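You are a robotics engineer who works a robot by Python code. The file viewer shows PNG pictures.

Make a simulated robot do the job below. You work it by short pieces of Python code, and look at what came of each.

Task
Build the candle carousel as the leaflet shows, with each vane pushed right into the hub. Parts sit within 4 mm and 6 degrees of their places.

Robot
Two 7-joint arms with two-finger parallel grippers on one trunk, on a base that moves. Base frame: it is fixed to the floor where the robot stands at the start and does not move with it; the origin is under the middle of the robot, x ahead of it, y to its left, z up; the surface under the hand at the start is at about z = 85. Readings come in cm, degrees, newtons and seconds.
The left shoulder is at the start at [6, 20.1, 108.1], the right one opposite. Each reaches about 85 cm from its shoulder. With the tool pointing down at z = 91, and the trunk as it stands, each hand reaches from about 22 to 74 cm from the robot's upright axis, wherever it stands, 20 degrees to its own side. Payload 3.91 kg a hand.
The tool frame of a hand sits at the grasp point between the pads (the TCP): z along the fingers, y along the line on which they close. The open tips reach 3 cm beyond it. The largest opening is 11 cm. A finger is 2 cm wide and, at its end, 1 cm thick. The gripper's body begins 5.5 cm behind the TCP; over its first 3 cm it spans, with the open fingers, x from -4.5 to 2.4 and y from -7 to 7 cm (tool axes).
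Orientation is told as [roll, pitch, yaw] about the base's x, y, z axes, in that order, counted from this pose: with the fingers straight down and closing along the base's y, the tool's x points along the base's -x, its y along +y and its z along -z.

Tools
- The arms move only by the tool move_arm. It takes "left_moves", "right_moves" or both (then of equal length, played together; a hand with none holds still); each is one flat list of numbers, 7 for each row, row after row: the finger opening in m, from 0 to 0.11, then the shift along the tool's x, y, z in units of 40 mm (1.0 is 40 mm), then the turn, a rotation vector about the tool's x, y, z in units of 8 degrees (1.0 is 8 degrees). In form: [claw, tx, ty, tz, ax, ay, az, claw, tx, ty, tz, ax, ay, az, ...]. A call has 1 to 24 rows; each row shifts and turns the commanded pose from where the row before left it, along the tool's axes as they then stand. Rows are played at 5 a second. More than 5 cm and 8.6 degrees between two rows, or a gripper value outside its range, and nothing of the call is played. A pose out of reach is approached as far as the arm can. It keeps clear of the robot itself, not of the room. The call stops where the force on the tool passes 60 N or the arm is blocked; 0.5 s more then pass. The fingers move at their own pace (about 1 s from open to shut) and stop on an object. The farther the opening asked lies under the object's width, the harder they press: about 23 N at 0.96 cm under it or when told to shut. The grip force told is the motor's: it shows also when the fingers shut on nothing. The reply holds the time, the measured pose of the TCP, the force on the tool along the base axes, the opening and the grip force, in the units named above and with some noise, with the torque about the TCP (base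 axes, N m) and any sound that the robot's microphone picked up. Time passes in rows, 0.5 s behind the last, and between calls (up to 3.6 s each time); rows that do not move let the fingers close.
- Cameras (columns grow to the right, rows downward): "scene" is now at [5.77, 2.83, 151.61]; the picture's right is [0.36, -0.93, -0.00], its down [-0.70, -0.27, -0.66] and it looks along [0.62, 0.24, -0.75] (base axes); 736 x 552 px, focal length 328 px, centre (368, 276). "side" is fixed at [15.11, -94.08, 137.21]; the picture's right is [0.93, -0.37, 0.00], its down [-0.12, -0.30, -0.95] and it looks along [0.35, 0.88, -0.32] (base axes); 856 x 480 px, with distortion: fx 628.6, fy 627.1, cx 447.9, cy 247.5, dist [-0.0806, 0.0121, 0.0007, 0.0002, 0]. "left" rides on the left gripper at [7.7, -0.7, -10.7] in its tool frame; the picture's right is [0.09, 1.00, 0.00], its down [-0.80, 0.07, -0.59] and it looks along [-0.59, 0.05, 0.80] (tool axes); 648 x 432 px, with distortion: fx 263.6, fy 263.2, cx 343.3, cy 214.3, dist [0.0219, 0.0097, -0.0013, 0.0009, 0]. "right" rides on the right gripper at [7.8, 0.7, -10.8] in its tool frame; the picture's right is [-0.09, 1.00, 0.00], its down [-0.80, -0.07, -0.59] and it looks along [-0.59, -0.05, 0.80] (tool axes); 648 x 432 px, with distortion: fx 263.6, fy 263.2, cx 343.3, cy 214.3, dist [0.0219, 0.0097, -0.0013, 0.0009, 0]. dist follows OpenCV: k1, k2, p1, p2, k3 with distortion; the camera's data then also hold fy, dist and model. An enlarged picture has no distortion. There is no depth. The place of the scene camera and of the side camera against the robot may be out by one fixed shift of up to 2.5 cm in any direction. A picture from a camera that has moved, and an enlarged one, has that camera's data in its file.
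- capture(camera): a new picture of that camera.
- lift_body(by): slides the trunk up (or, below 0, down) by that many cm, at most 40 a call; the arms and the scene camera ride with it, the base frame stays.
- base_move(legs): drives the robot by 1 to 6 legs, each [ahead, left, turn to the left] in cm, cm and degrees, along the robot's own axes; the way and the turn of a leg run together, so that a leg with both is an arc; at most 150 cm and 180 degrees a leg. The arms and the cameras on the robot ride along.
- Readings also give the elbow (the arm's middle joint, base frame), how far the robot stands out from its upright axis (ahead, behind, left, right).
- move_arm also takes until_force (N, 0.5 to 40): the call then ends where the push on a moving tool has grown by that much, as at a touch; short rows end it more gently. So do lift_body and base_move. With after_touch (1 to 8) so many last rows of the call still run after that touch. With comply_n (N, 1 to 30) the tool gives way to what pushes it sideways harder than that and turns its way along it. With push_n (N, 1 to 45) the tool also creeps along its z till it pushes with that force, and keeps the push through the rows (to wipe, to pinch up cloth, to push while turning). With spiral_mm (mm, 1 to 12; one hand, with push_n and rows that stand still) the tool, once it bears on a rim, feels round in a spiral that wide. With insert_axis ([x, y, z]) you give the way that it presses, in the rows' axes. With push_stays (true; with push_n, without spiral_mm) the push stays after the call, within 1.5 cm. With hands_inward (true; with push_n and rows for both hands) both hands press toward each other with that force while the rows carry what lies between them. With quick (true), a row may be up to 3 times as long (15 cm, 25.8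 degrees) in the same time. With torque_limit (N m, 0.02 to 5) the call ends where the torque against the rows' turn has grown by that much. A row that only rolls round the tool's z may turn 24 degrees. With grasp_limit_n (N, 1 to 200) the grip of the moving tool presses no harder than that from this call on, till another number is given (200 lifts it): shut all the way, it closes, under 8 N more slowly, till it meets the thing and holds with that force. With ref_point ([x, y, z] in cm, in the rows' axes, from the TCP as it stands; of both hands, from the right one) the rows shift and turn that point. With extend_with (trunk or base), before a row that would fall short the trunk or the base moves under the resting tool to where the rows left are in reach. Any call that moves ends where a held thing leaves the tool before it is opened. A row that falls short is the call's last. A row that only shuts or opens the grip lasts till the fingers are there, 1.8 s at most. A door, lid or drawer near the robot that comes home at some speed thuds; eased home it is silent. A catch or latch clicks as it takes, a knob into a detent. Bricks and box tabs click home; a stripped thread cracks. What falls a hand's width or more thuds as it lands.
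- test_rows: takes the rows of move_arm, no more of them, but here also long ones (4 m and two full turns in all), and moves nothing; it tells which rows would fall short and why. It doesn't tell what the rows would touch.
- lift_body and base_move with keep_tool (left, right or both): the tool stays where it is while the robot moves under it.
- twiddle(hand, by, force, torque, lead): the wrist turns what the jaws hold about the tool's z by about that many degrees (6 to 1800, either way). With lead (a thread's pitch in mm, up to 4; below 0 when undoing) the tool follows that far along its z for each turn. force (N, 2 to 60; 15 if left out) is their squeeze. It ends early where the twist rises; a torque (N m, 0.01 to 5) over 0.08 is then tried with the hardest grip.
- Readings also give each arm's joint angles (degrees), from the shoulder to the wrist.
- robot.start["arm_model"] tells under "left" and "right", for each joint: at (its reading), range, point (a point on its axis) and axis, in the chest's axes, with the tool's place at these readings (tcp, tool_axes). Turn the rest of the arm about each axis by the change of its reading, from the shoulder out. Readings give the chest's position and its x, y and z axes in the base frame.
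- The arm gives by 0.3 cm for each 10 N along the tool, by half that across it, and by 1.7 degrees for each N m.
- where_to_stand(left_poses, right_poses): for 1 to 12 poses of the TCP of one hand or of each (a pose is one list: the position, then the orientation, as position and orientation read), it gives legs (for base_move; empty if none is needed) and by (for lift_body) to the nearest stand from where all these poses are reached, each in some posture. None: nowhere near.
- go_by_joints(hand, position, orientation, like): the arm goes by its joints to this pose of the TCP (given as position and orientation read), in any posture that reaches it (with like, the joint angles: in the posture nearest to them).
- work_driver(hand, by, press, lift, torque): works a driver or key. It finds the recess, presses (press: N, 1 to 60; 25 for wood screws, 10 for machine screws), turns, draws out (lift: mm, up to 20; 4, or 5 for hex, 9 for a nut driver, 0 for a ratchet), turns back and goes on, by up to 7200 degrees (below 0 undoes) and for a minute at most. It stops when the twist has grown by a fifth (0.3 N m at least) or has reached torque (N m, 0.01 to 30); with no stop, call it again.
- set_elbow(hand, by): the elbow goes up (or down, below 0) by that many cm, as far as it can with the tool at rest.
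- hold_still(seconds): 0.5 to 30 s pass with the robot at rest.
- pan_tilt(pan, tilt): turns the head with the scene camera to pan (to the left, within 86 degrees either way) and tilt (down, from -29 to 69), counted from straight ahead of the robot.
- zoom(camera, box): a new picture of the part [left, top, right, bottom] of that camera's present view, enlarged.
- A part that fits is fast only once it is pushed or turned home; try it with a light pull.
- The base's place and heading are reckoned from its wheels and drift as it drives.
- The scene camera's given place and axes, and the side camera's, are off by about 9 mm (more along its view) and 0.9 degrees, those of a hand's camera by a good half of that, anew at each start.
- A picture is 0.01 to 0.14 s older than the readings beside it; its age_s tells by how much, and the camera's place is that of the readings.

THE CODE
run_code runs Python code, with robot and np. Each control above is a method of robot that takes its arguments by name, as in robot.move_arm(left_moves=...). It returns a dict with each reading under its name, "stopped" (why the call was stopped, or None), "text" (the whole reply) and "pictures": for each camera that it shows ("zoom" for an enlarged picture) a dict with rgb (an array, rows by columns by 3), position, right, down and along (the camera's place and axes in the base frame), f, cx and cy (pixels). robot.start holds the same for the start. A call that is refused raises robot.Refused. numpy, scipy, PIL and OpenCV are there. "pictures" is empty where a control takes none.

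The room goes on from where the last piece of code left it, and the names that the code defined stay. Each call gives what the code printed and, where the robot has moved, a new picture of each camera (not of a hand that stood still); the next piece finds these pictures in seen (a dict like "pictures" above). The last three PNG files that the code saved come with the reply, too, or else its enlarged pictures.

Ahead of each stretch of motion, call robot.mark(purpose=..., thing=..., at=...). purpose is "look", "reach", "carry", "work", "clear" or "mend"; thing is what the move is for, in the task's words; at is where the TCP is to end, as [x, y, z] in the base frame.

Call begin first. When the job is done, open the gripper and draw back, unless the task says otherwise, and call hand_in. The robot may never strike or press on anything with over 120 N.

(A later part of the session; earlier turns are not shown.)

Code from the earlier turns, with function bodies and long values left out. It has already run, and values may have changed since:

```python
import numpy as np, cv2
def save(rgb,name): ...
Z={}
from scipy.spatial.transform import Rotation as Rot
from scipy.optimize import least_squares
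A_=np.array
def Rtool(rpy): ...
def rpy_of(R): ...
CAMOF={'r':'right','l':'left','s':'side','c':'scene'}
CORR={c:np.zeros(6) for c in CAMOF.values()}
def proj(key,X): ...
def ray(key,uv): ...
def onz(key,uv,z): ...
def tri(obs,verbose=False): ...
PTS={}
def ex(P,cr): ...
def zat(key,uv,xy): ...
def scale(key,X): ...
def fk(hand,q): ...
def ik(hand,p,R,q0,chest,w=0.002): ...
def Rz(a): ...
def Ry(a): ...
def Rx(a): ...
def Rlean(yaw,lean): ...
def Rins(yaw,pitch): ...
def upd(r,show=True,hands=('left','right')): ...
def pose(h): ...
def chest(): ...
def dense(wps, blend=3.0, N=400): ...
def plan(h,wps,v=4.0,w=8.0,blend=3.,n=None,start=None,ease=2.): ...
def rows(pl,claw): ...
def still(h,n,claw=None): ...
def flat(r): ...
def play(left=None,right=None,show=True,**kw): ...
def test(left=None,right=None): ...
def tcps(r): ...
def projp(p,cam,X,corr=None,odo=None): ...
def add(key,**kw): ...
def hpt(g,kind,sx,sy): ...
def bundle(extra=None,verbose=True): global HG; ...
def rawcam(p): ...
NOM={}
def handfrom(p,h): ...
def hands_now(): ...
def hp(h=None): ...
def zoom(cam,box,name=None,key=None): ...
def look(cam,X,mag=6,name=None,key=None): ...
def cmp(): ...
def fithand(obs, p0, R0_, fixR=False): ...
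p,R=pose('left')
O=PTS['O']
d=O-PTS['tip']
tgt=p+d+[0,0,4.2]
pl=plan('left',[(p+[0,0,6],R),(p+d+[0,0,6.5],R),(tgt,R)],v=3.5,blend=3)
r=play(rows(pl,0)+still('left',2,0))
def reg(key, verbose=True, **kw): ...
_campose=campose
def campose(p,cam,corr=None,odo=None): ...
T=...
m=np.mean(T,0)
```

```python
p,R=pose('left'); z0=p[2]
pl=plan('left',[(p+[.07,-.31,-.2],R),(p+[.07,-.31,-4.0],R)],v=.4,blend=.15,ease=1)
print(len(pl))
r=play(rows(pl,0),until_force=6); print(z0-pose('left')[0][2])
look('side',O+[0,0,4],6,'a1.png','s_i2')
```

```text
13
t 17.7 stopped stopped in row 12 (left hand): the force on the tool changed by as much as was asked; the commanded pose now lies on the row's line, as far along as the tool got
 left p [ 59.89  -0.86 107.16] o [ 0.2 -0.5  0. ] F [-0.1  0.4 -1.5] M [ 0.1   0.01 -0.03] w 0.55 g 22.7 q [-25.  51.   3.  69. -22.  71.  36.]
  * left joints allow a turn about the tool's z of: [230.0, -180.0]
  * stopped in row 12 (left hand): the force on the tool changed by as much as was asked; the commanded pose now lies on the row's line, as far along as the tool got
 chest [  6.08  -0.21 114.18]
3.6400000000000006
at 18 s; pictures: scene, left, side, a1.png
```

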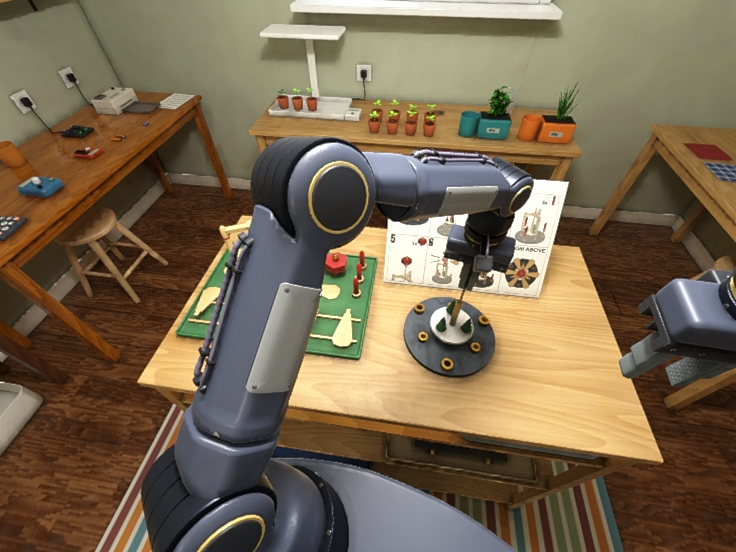

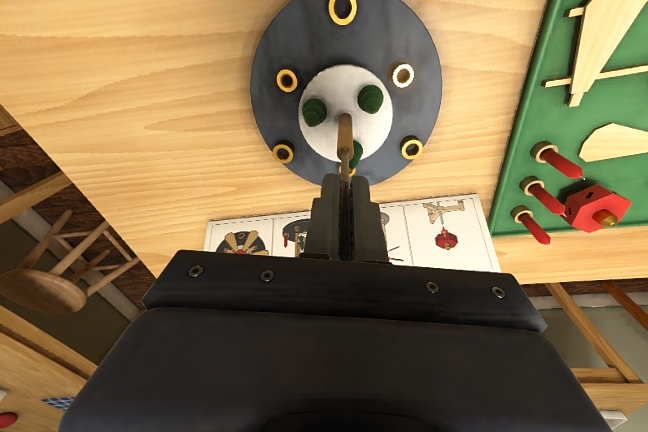

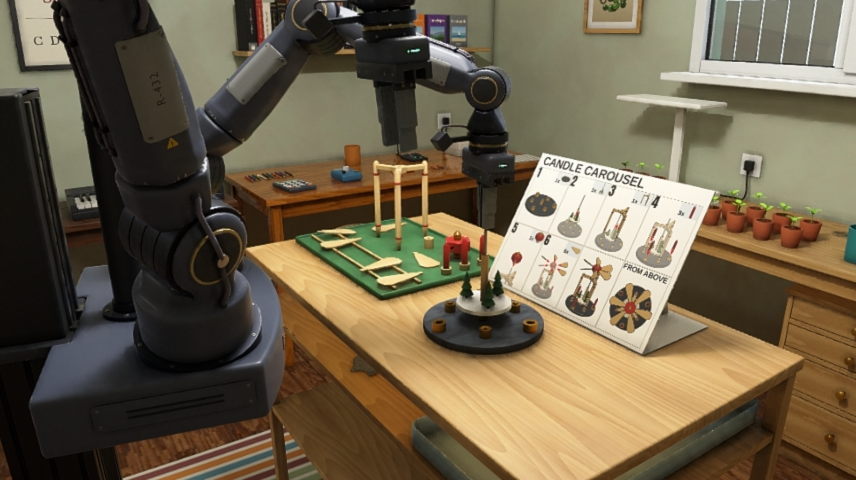

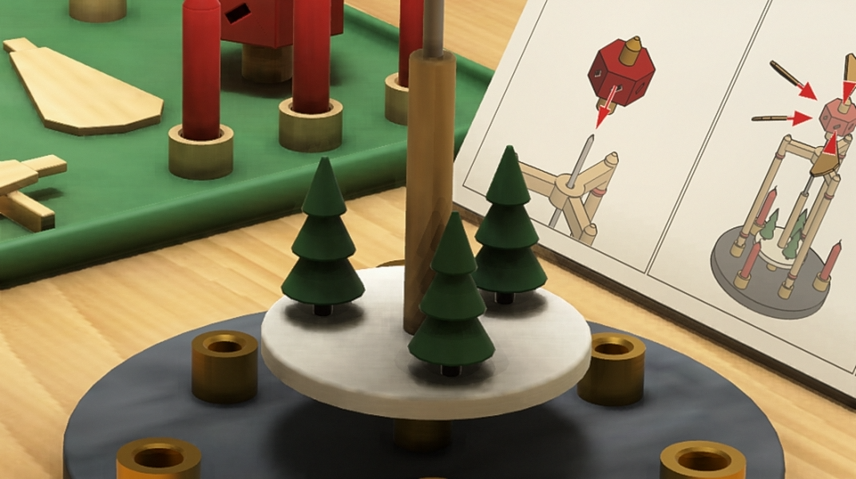

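```python
robot.mark(purpose="work",thing="spindle with the trees",at=list(pose('left')[0]))
r=play(still('left',5,0),push_n=12)
p,R=pose('left')
pl=plan('left',[(p+[0,0,.55],R)],v=.15,ease=0)
r=play(rows(pl,0)+still('left',2,0),until_force=18)
look('side',O+[0,0,4],6,'a1.png','s_i3')
```

```text
t 18.9 stopped None
 left p [ 59.74  -0.8  107.11] o [ 0.1 -0.5  0.1] F [-0.3  1.5  9.7] M [0.17 0.17 0.01] w 0.55 g 22.7 q [-25.  51.   3.  69. -22.  71.  36.]
  * left_mean force: [-0.87, 1.12, 10.27]
  * right_mean force: [-0.02, 0.11, 0.18]
  * left joints allow a turn about the tool's z of: [230.0, -180.0]
 chest [  5.91  -0.19 114.4 ]
t 20.3 stopped None
 left p [ 59.91  -0.76 107.24] o [ 0.1 -0.3  0.1] F [-0.2  0.1  0.4] M [0.1  0.05 0.02] w 0.55 g 23.3 q [-25.  51.   3.  68. -21.  71.  36.]
  * left_mean force: [0.04, 0.8, 0.66]
  * right_mean force: [-0.05, -0.28, -0.02]
  * left joints allow a turn about the tool's z of: [230.0, -180.0]
 chest [  6.13  -0.1  114.33]
at 20 s; pictures: scene, side, a1.png
```

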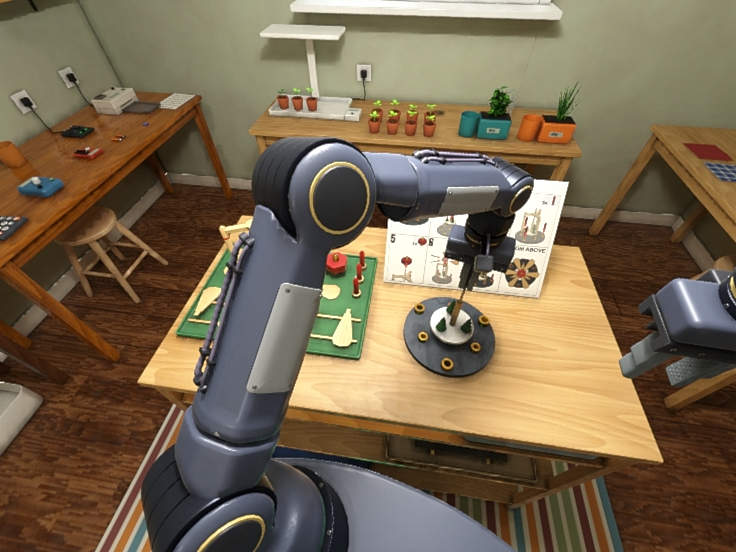

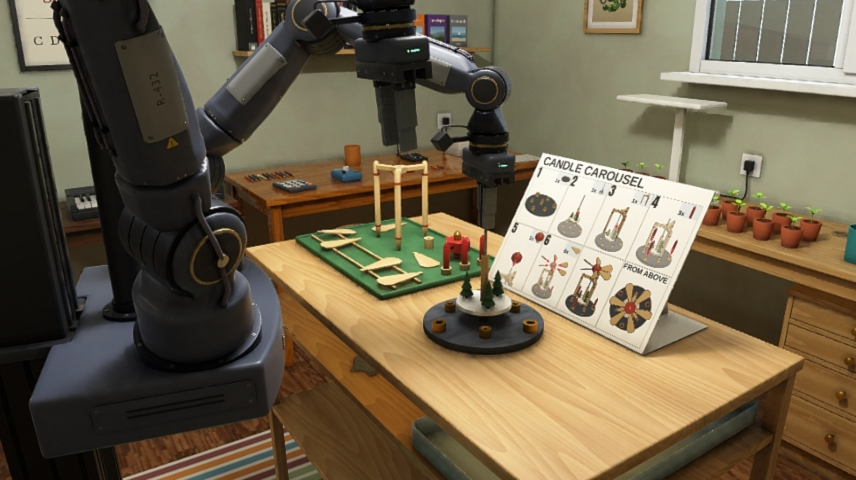

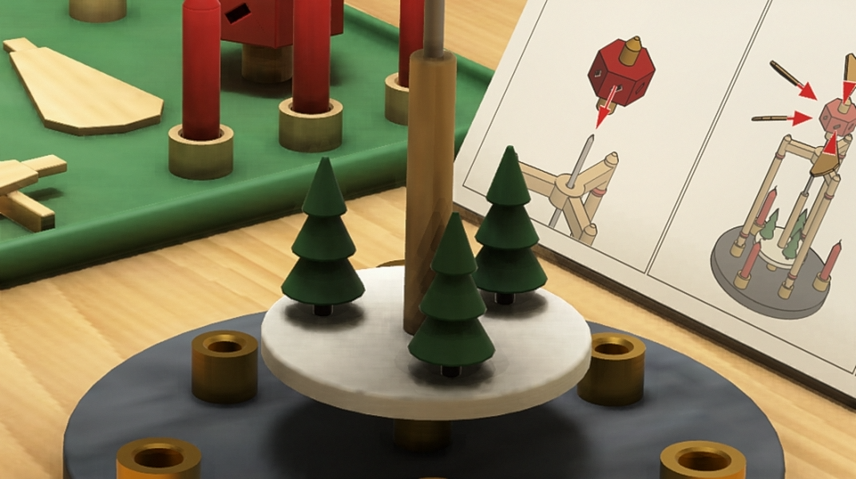

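```python
def camintool(h):
    t,Rc=NOM[h]; c=CORR[h]; return t+Rc@c[:3], Rc@Rot.from_rotvec(np.radians(c[3:])).as_matrix()
def truehand(key):
    h=CAMOF[key[0]]; C,R=campose(Z[key],h); t,Rc=camintool(h); Rt=R@Rc.T; return C-Rt@t,Rt
def uaz(a): return A_([np.cos(np.radians(a)),np.sin(np.radians(a)),0.])
p,R=pose('left')
g=PTS['fh']+3.05*uaz(7.3); g[2]=106.3
robot.mark(purpose="clear",thing="spindle with the trees",at=list(p+[0,0,8]))
r=play(still('left',1,2.8),show=False)
robot.mark(purpose="reach",thing="frame",at=list(g))
pl=plan('left',[(p+[0,0,9.5],R),(g+[-1,-6,8],Rlean(7.3,0)),(g+[0,0,4],Rlean(7.3,0))],v=3.8,blend=2.5)
Lr=rows(pl,2.8); test(Lr)
r=play(Lr+still('left',2,2.8)); cmp()
look('left',PTS['fh']+[-1,0,0],1.8,'a1.png','l_g3'); look('side',PTS['fh']+[1,0,1],6,'a2.png','s_g3'); look('side',O+[0,0,16],5,'a3.png','s_sp3')
```

```text
18 rows; every row is in reach
t 26.1 stopped None
 left p [ 63.44  50.41 110.05] o [-0.1  0.1  7. ] F [0.4 0.1 0.2] M [-0.01  0.01 -0.02] w 2.82 g 0.0 q [ 22.  48.  -4.  36. -15.  88. -19.]
  * left_mean force: [0.34, -0.13, 0.03]
  * right_mean force: [0.14, -0.16, 0.31]
  * left joints allow a turn about the tool's z of: [160.0, -200.0]
 chest [  6.07  -0.09 114.25]
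left cam-derived [ 63.57  50.25 110.16] [-0.03  0.32  6.96] minus reading [ 0.13 -0.16  0.11]
right cam-derived [ 38.14 -19.93 125.72] [-0.14 -4.89  9.96] minus reading [-0.05 -0.06  0.03]
at 26 s; pictures: scene, left, side, a1.png, a2.png, a3.png
```

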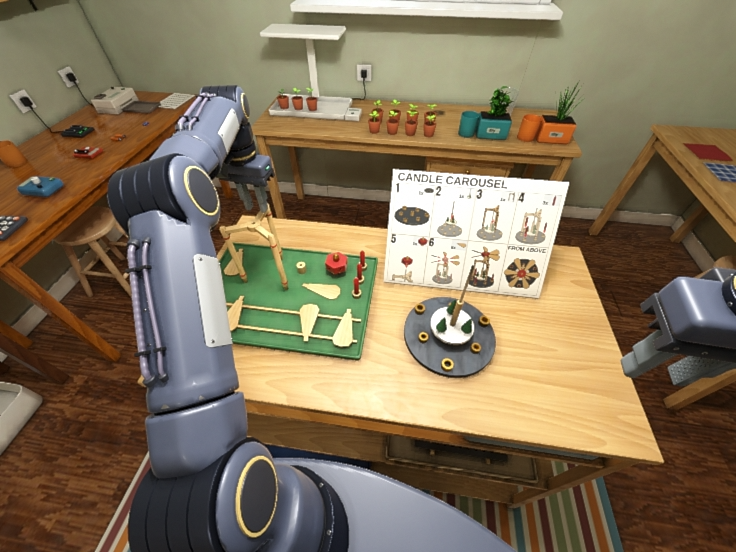

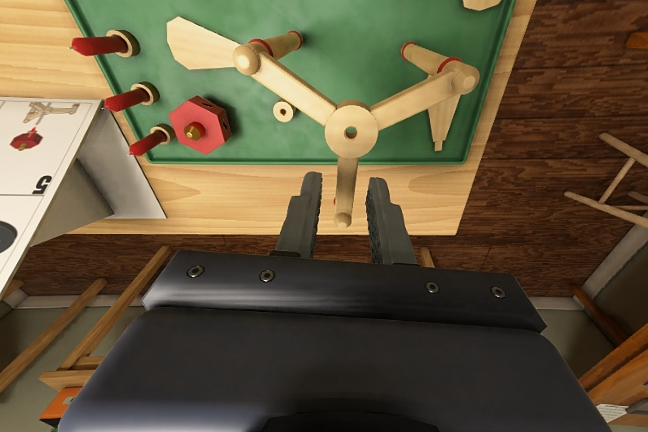

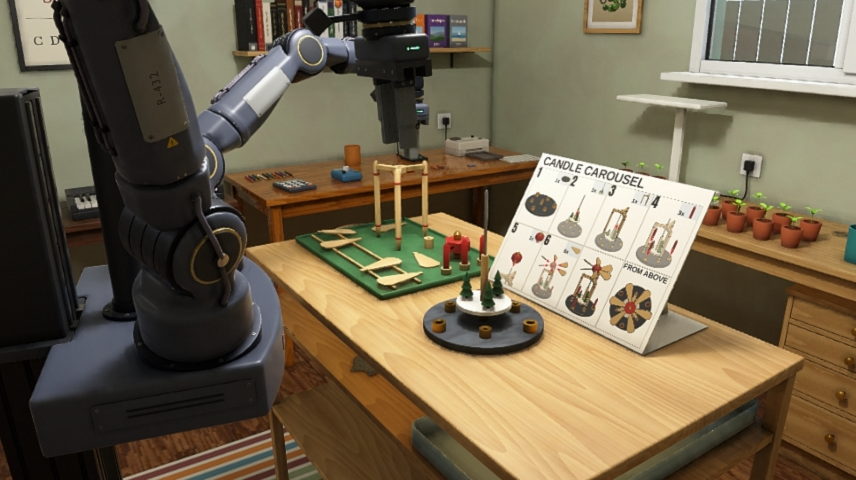

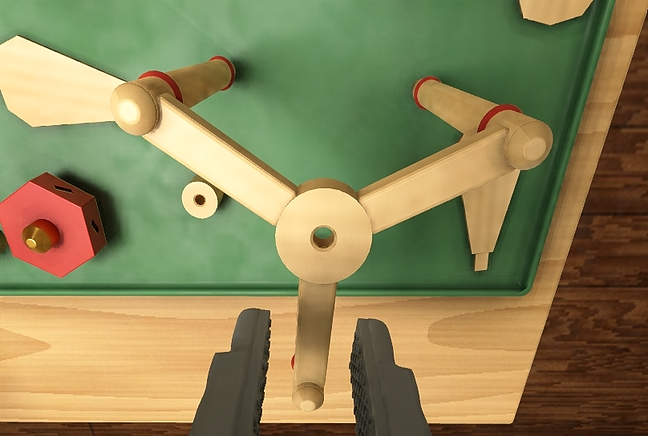

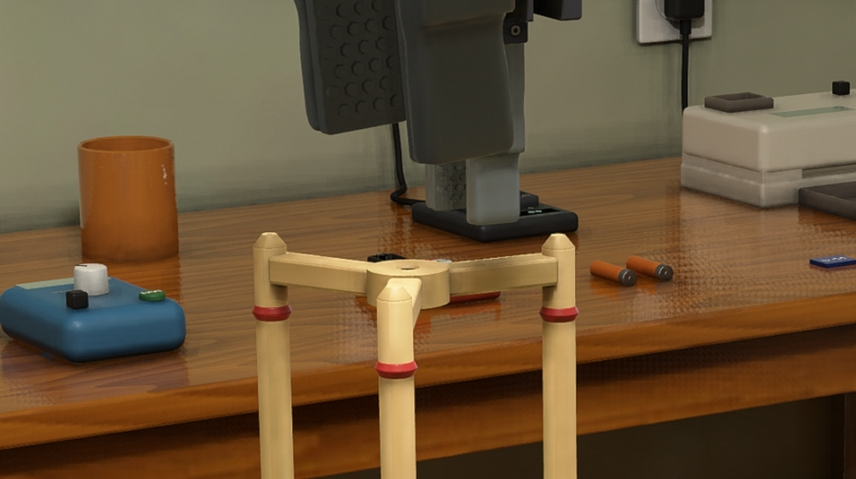

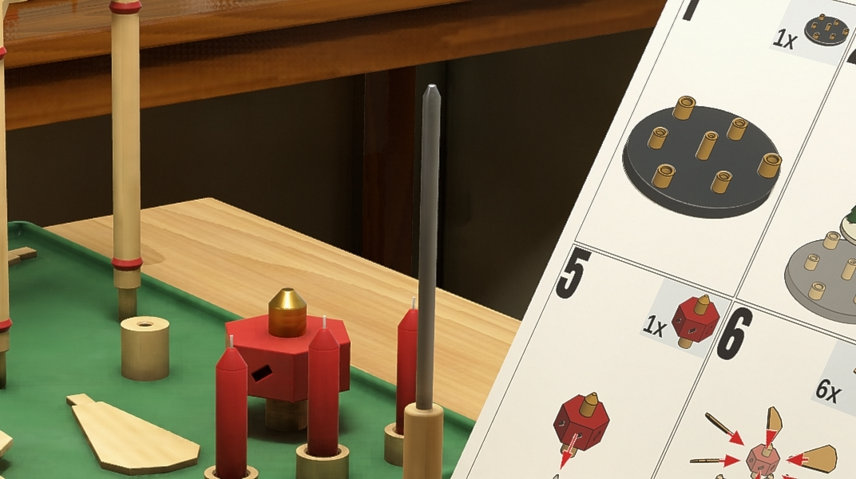

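```python
reg('l_g3',fh=(323.5,237),p1=(128,109),p3=(535,149),p2=(308,405),W=(199.5,200),Ht=(31,243))
p,R=truehand('l_g3'); print(p,rpy_of(R),'goal',g)
for n,uv,z in (('fh',(323.5,237),105.18),('p2',(308,405),105.9),('p1',(128,109),105.9),('p3',(535,149),105.9)):
    print(n,R.T@(onz('l_g3',uv,z)-p))
print('arm heights',zat('s_g3',(500,260),g),zat('s_g3',(500,288),g),'hole',27*scale('l_g3',PTS['fh']),19*scale('l_g3',PTS['fh']),'ring',97*scale('l_g3',PTS['fh']))
look('scene',O+[0,0,10],3.2,'a1.png','c_sp3'); look('right',O+[0,0,10],3,'a2.png','r_sp3')
```

```text
l_g3 before [-5.66 -1.79] rms after 0.68 [-0.3  -0.   -0.15  0.02  0.18  0.12]
[ 63.53  49.98 110.27] [0.19 0.36 6.97] goal [ 63.57  50.21 106.3 ]
fh [2.93 0.14 5.11]
p2 [-4.06  0.25  4.35]
p1 [ 6.38 -5.98  4.39]
p3 [6.47 6.19 4.43]
arm heights [ 64.61  49.85 105.15] [ 64.59  49.86 103.98] hole 0.9498594613221543 0.6684196209304049 ring 3.4124580647499614
at 26 s; pictures: a1.png, a2.png
```

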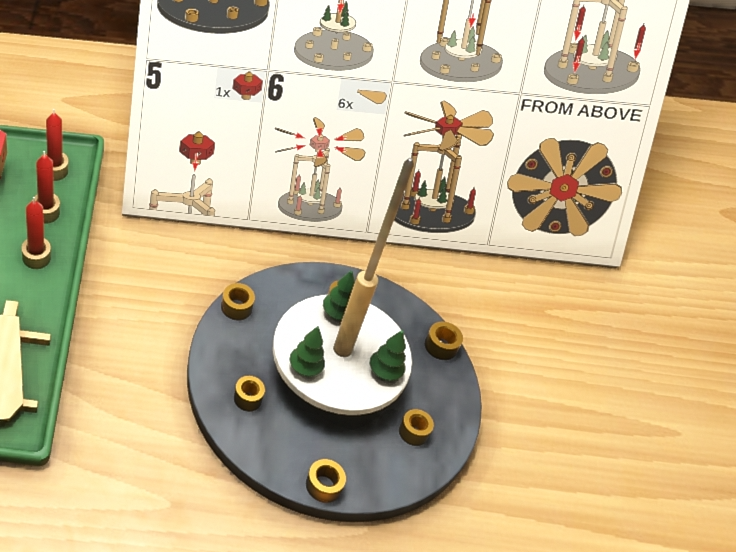

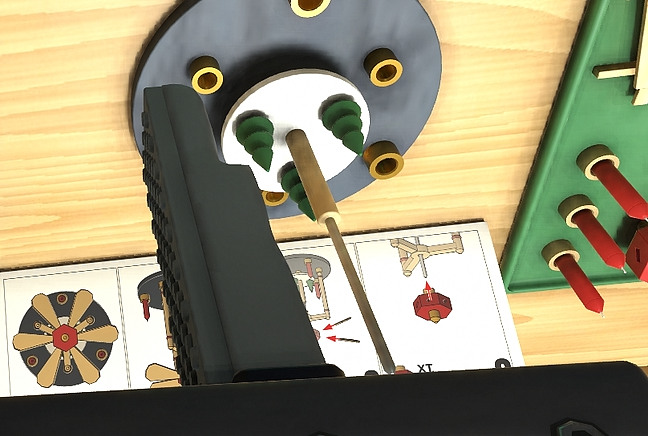

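```python
reg('c_sp3',C=(239.5,295),B=(250,388),A=(327,474.5),F=(418.5,421.5),E=(446,334.5))
PTS['tip2']=tri({'c_sp3':(409.5,160),'s_sp3':(432,85)},True); print(PTS['tip2']-O)
p,R=pose('left'); pt,Rt=truehand('l_g3')
d=Rt@A_([-.1,.19,0])
pl=plan('left',[(p+d+[0,0,-1.],Rz(.7)@Ry(-.2)@R),(p+d+[0,0,-3.9],Rz(.7)@Ry(-.2)@R)],v=1.5,blend=.5)
r=play(rows(pl,2.8),show=False)
r=play(still('left',2,0)); cmp()
look('left',PTS['fh']+[-1,0,0],1.6,'a1.png','l_g4'); look('side',PTS['fh']+[1,0,-10],2.5,'a2.png','s_g4')
```

```text
c_sp3 before [ 0.49 -0.23] rms after 0.38 [ 0.01 -0.   -0.03 -0.01 -0.   -0.09]
[ 59.7   -0.85 110.67] [0.03, 0.03]
[-0.02 -0.08 21.51]
t 28.5 stopped None
 left p [ 63.47  50.44 106.2 ] o [-0.4 -0.4  8. ] F [0.5 0.3 1. ] M [-0.03 -0.02 -0.01] w 1.32 g 23.0 q [ 24.  49.  -4.  40. -14.  81. -18.]
  * left_mean force: [-0.05, -0.43, -0.07]
  * right_mean force: [-0.04, -0.16, -0.06]
  * left joints allow a turn about the tool's z of: [160.0, -200.0]
 chest [  6.07  -0.09 114.25]
left cam-derived [ 63.58  50.56 106.38] [-0.26 -0.19  7.96] minus reading [0.11 0.12 0.18]
right cam-derived [ 38.13 -19.93 125.72] [-0.13 -4.89  9.96] minus reading [-0.06 -0.06  0.03]
at 29 s; pictures: scene, left, side, a1.png, a2.png
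```

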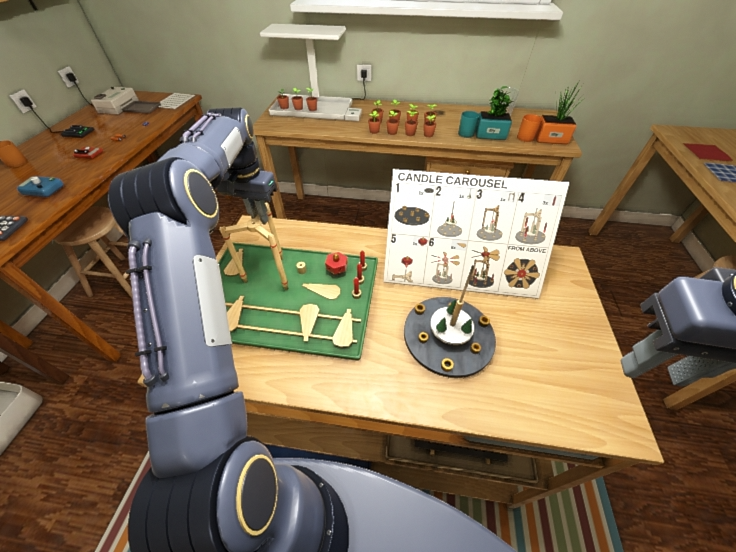

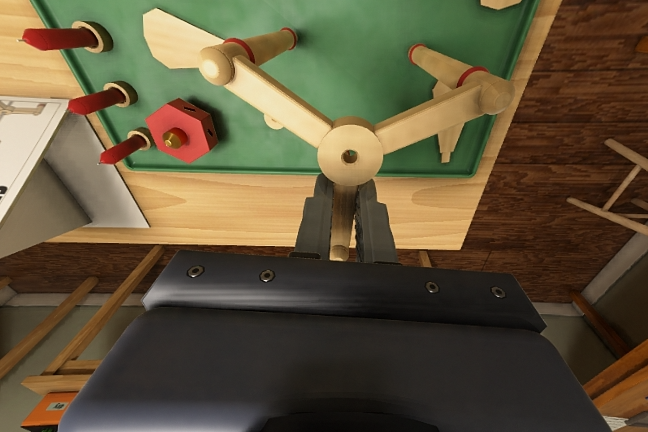

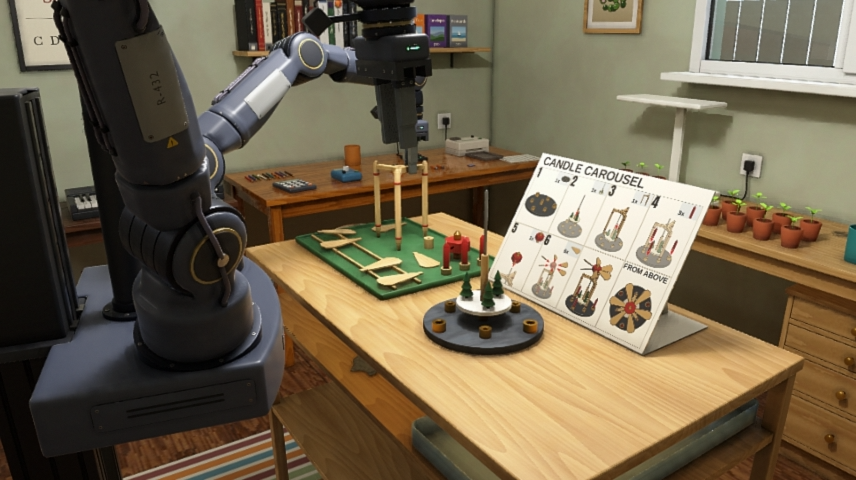

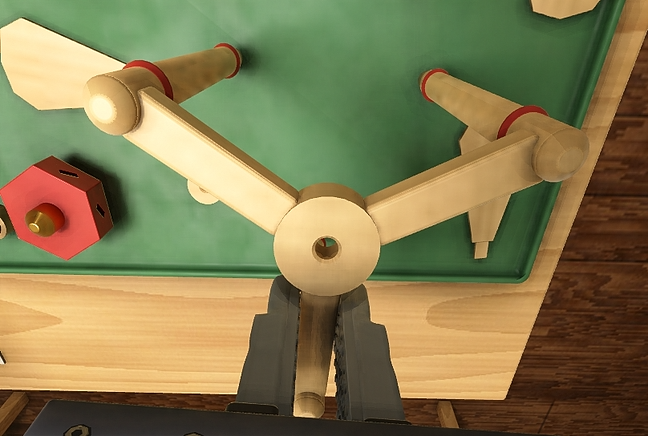

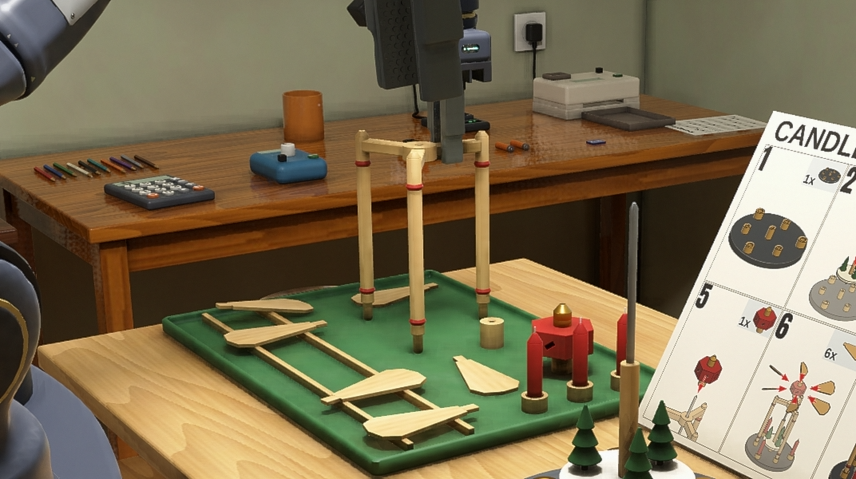

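```python
p,R=pose('left'); d=PTS['tip2']-PTS['fh']; d[2]=0
end=p+d+[0,0,7.9]
wps=[(p+[-.5,0,4],R),(p+[-4,-8,10.3],R),(p+d+13*uaz(122)+[0,0,10.3],R),(p+d+[0,0,10.0],R),(end,R)]
pl=plan('left',wps,v=3.6,blend=2.5); Lr=rows(pl,0); test(Lr)
for a,b in pl: print(a-p+PTS['fh'],end=' ')
robot.mark(purpose="carry",thing="frame",at=list(p+d+[0,0,.4]))
r=play(Lr+still('left',2,0)); cmp()
look('side',O+[0,0,22],5,'a1.png','s_j1'); look('scene',O+[0,0,12],2.6,'a2.png','c_j1'); look('left',O+[0,0,15],1.6,'a3.png','l_j1'); look('side',O+[0,0,2.5],5,None,'s_j1b')
```

```text
19 rows; every row is in reach
[ 60.54  49.83 105.18] [ 60.43  49.83 106.06] [ 59.98  49.42 108.62] [ 58.93  47.29 111.18] [ 57.78  44.65 113.25] [ 56.72  41.79 115.02] [ 56.13  38.35 115.48] [ 55.72  34.83 115.48] [ 55.3   31.31 115.48] [ 54.89  27.79 115.48] [ 54.47  24.27 115.48] [ 54.05  20.75 115.48] [ 53.64  17.22 115.48] [ 53.22  13.7  115.48] [ 53.28  10.18 115.46] [ 54.79   7.   115.39] [ 56.67   3.99 115.31] [ 58.55   0.99 115.19] [ 59.7   -0.85 113.97] [ 59.7   -0.85 113.08] t 33.5 stopped None
 left p [ 62.86  -0.33 114.2 ] o [-0.4 -0.4  8. ] F [-0.1 -0.4 -1.7] M [ 0.   -0.05  0.  ] w 1.32 g 23.3 q [-26.  52.   3.  53. -20.  84.  39.]
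  * left_mean force: [0.03, -0.1, -0.73]
  * right_mean force: [-0.08, 0.12, 0.27]
  * left joints allow a turn about the tool's z of: [220.0, -150.0]
 chest [  6.15  -0.15 114.17]
left cam-derived [ 62.87  -0.29 114.17] [-0.22 -0.27  7.94] minus reading [ 0.01  0.04 -0.03]
right cam-derived [ 38.22 -20.03 125.3 ] [-0.16 -4.85  9.89] minus reading [ 0.09  0.03 -0.24]
at 34 s; pictures: scene, left, side, a1.png, a2.png, a3.png
```

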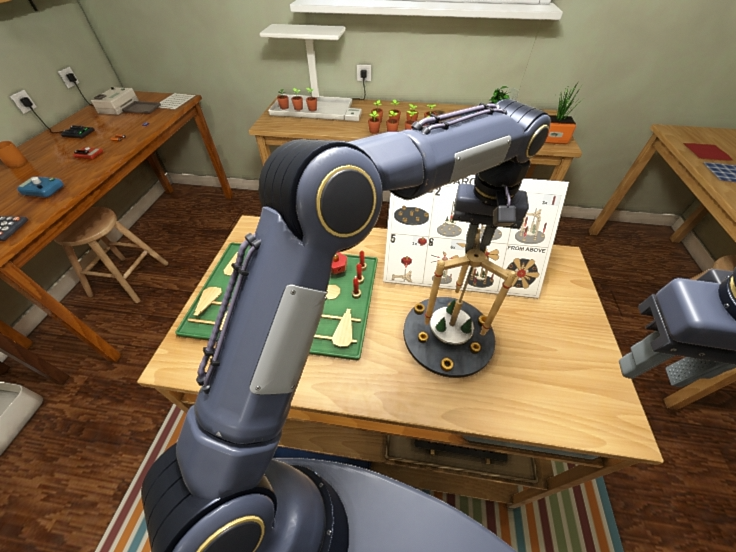

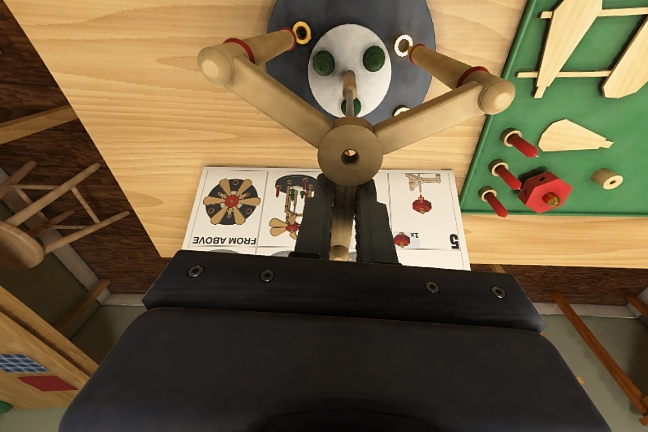

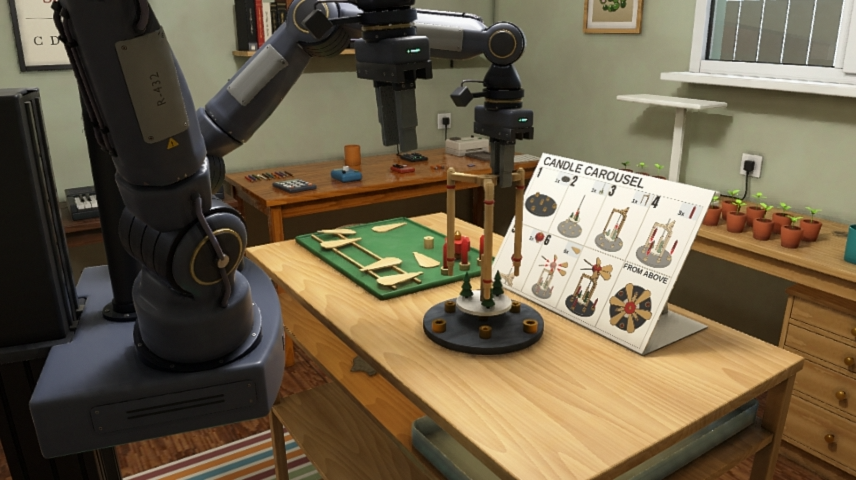

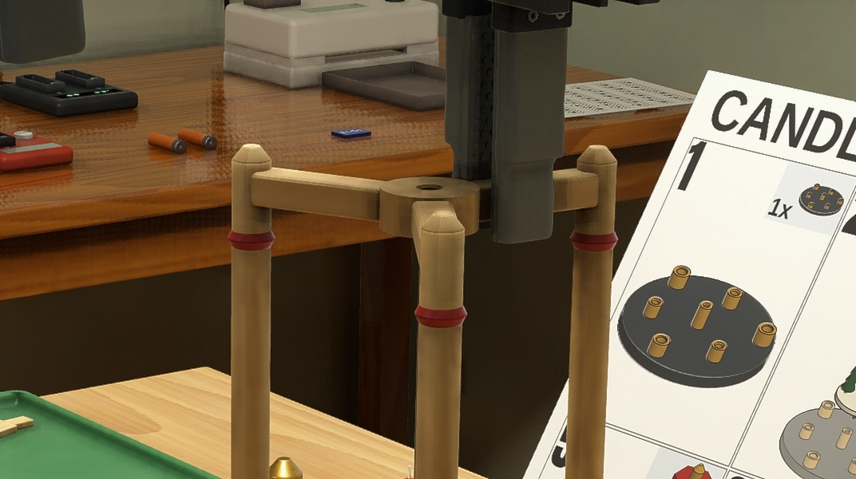

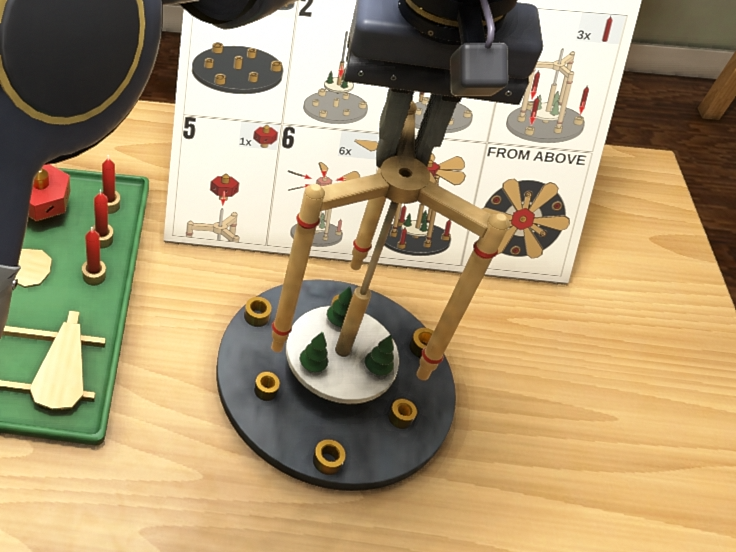

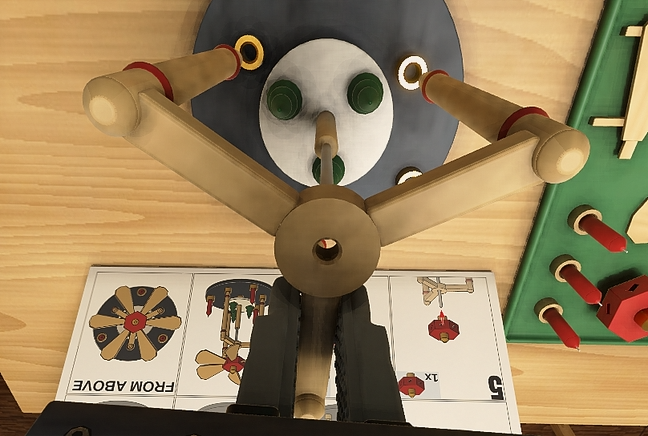

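```python
look('scene',O+[0,0,22.5],6,'a1.png','c_j2'); look('scene',O+[-1,0,3],5.5,'a2.png','c_j3'); save(Z['s_j1b']['rgb'],'a3.png')
```

```text
at 34 s; pictures: a1.png, a2.png, a3.png
```

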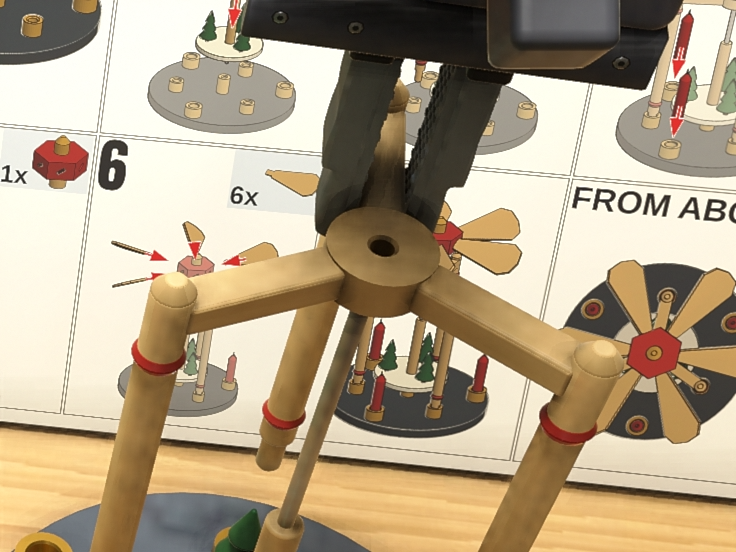

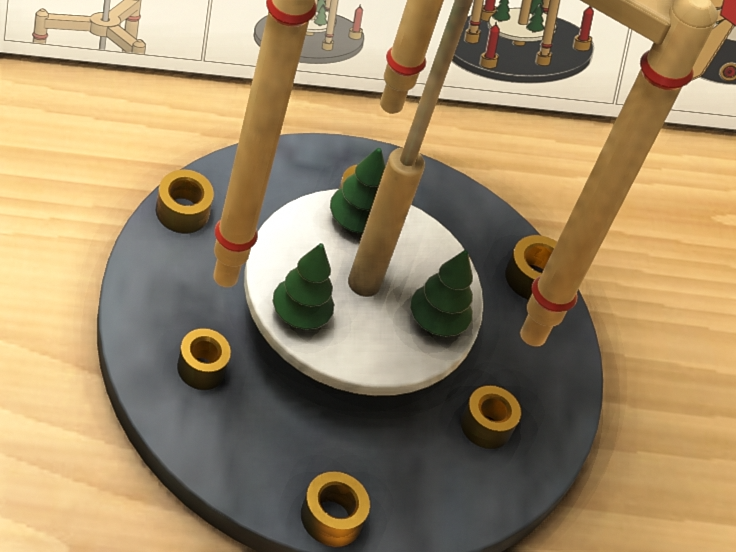

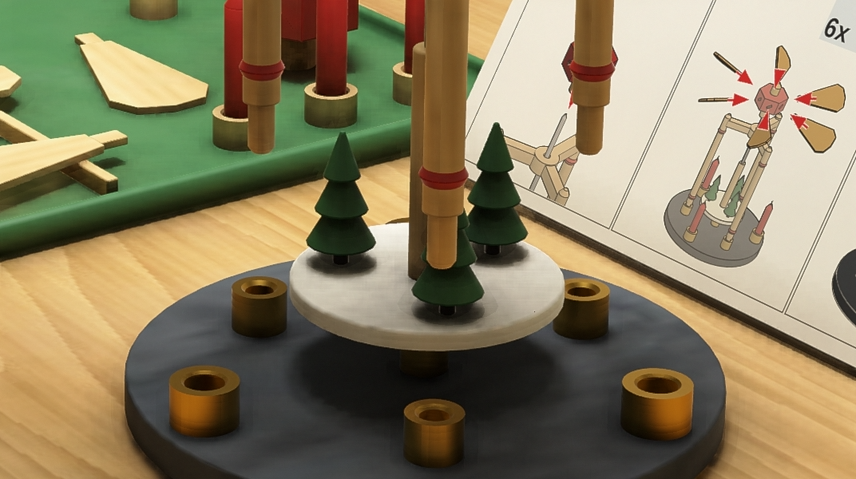

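```python
reg('c_j3',C=(186,190),B=(206,349.5),A=(338.5,498),F=(495,408)); Z['c_j2']['dc']=Z['c_j3']['dc']
reg('s_j1b',B=(259,287),A=(204.5,379.5),F=(434.5,412),E=(658,382),D=(582,289)); Z['s_j1']['dc']=Z['s_j1b']['dc']
h=tri({'s_j1':(429.5,187),'c_j2':(383,245.5)},True); print('hole-tip',h-PTS['tip2'],'hole-O',h-O)
F_={}
for n,a,b in (('B',(261.5,150),(226,278)),('F',(443,264),(533,338)),('D',(589.5,151),(392,104))):
    F_[n]=tri({'s_j1b':a,'c_j3':b},True); print(n,F_[n]-PTS[n])
print('mean feet - O',np.mean(list(F_.values()),0)-O,' mean sockets-O',(PTS['B']+PTS['D']+PTS['F'])/3-O)
print('shaft in scene',proj('c_j2',[PTS['tip2']+[0,0,-3],PTS['tip2']+[0,0,-6]]))
```

```text
c_j3 before [ 0.5 -0.7] rms after 0.39 [-0.   -0.01 -0.02  0.01  0.01 -0.05]
s_j1b before [-0.19  0.19] rms after 0.31 [ 0.    0.01  0.05 -0.   -0.    0.01]
[ 59.72  -0.89 113.05] [0.026, 0.026]
hole-tip [ 0.02 -0.04  2.38] hole-O [ 0.01 -0.12 23.88]
[55.5   4.65 93.74] [0.017, 0.017]
B [ 0.01 -0.15  5.57]
[57.11 -7.36 93.72] [0.029, 0.029]
F [ 0.1  -0.14  5.54]
[66.73  0.07 93.77] [0.06, 0.06]
D [ 0.11 -0.07  5.6 ]
mean feet - O [ 0.07 -0.11  4.58]  mean sockets-O [-0.01  0.01 -0.99]
shaft in scene [[340.82 363.26]
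 [320.49 422.17]]
at 34 s; pictures: none, as the robot has not moved
```

```python
p,R=pose('left'); z0=p[2]
pl=plan('left',[(p+[-.01,.04,-2.5],R),(p+[-.06,.11,-5.],R),(p+[-.06,.11,-8.0],R)],v=.5,blend=.5,ease=1)
print(len(pl))
r=play(rows(pl,0),until_force=7); print(z0-pose('left')[0][2])
look('side',O+[0,0,2.5],5,'a1.png','s_j4');look('scene',O+[-1,0,3],5.5,'a2.png','c_j4')
```

```text
19
t 37.5 stopped stopped in row 18 (left hand): the force on the tool changed by as much as was asked; the commanded pose now lies on the row's line, as far along as the tool got
 left p [ 62.63  -0.15 107.06] o [ 0.  -0.2  7.9] F [ 1.1  0.3 -0.4] M [-0.08 -0.12 -0.07] w 1.32 g 23.0 q [-23.  55.   3.  61. -22.  74.  41.]
  * left joints allow a turn about the tool's z of: [230.0, -160.0]
  * stopped in row 18 (left hand): the force on the tool changed by as much as was asked; the commanded pose now lies on the row's line, as far along as the tool got
 chest [  6.16  -0.15 114.12]
7.140000000000001
at 38 s; pictures: scene, left, side, a1.png, a2.png
```

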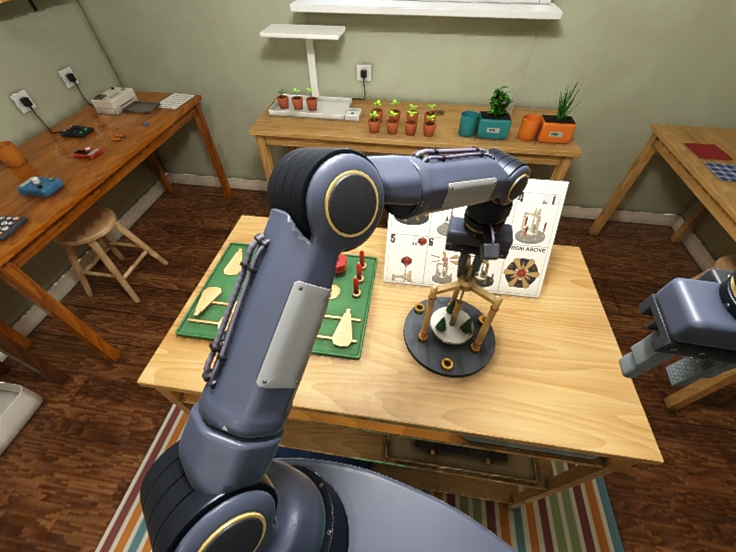

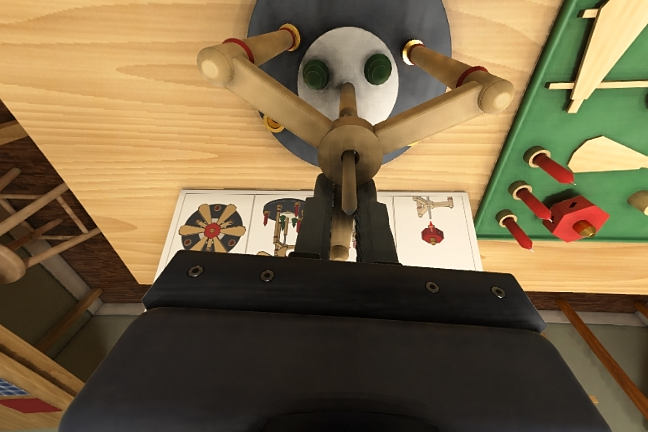

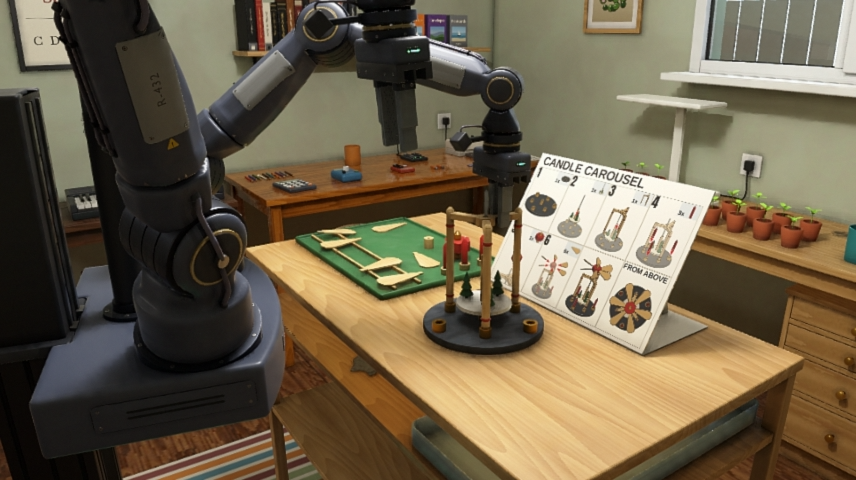

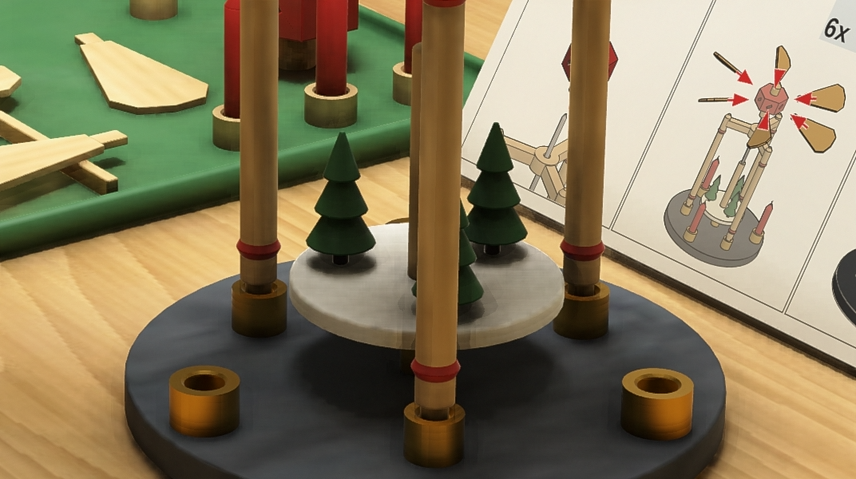

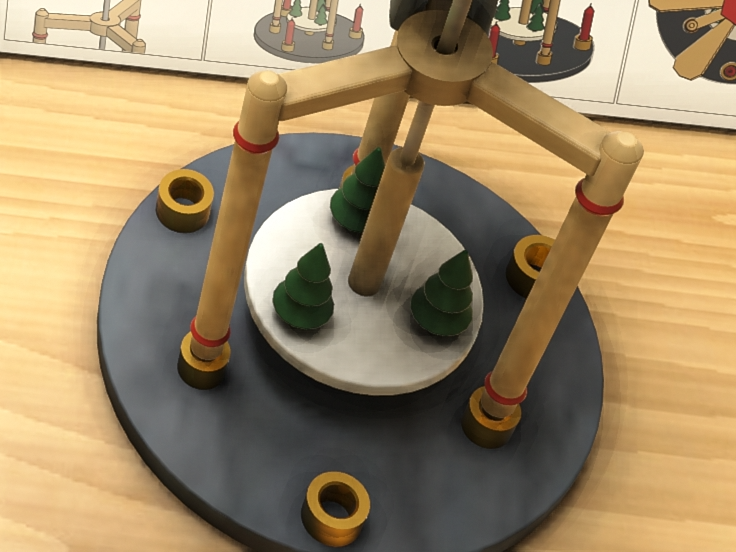

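```python
robot.mark(purpose="work",thing="frame",at=list(pose('left')[0]))
r=play(still('left',7,0),push_n=18)
look('side',O+[0,0,2.5],5,'a1.png','s_j5');
```

```text
t 39.1 stopped None
 left p [ 62.63  -0.2  107.02] o [-0.1 -0.6  8. ] F [ 2.7 -1.2 17.9] M [ 0.02  0.   -0.03] w 1.32 g 23.0 q [-23.  55.   3.  61. -22.  73.  41.]
  * left_mean force: [2.18, -0.13, 14.65]
  * right_mean force: [0.02, 0.06, 0.09]
  * left joints allow a turn about the tool's z of: [230.0, -160.0]
 chest [  6.    -0.2  114.16]
at 39 s; pictures: scene, side, a1.png
```

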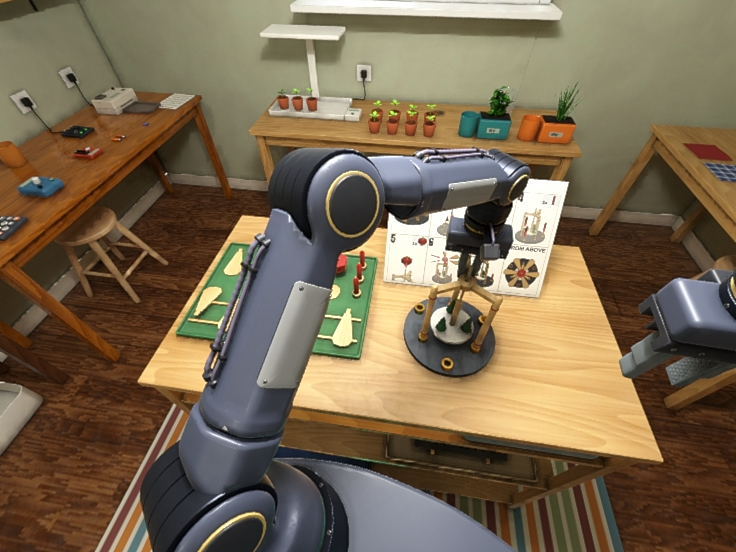

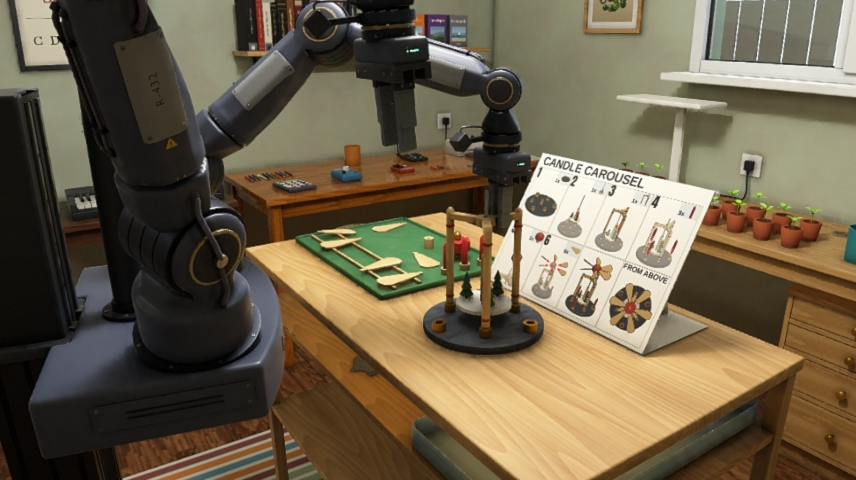

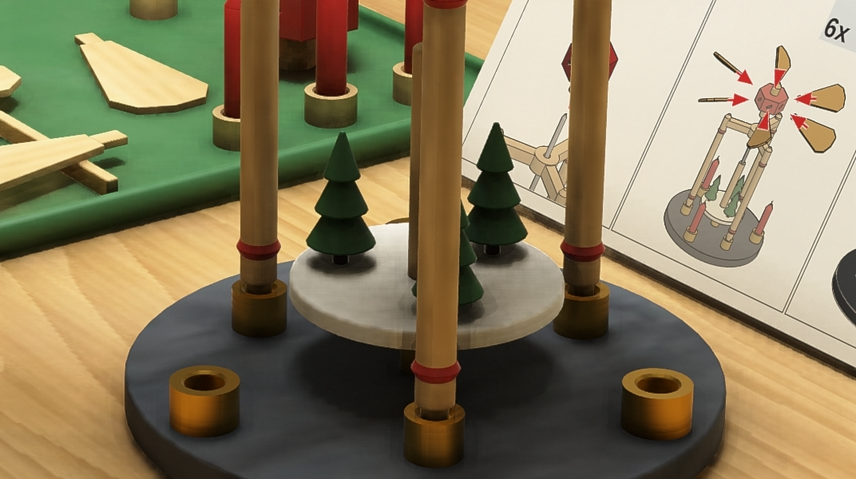

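```python
p,R=pose('left')
pl=plan('left',[(p+[0,0,1.1],R)],v=.22,ease=0)
r=play(rows(pl,0)+still('left',2,0))
look('side',O+[0,0,2.5],5,'a1.png','s_j6');
```

```text
t 40.8 stopped None
 left p [ 62.79  -0.07 107.22] o [-0.2 -0.2  7.8] F [ 0.6 -1.8 -1. ] M [-0.13 -0.11 -0.06] w 1.32 g 23.1 q [-23.  55.   3.  61. -21.  74.  41.]
  * left_mean force: [-0.02, -0.67, -0.96]
  * right_mean force: [-0.26, 0.12, -0.02]
  * left joints allow a turn about the tool's z of: [230.0, -160.0]
 chest [  6.11  -0.19 114.23]
at 41 s; pictures: scene, side, a1.png
```

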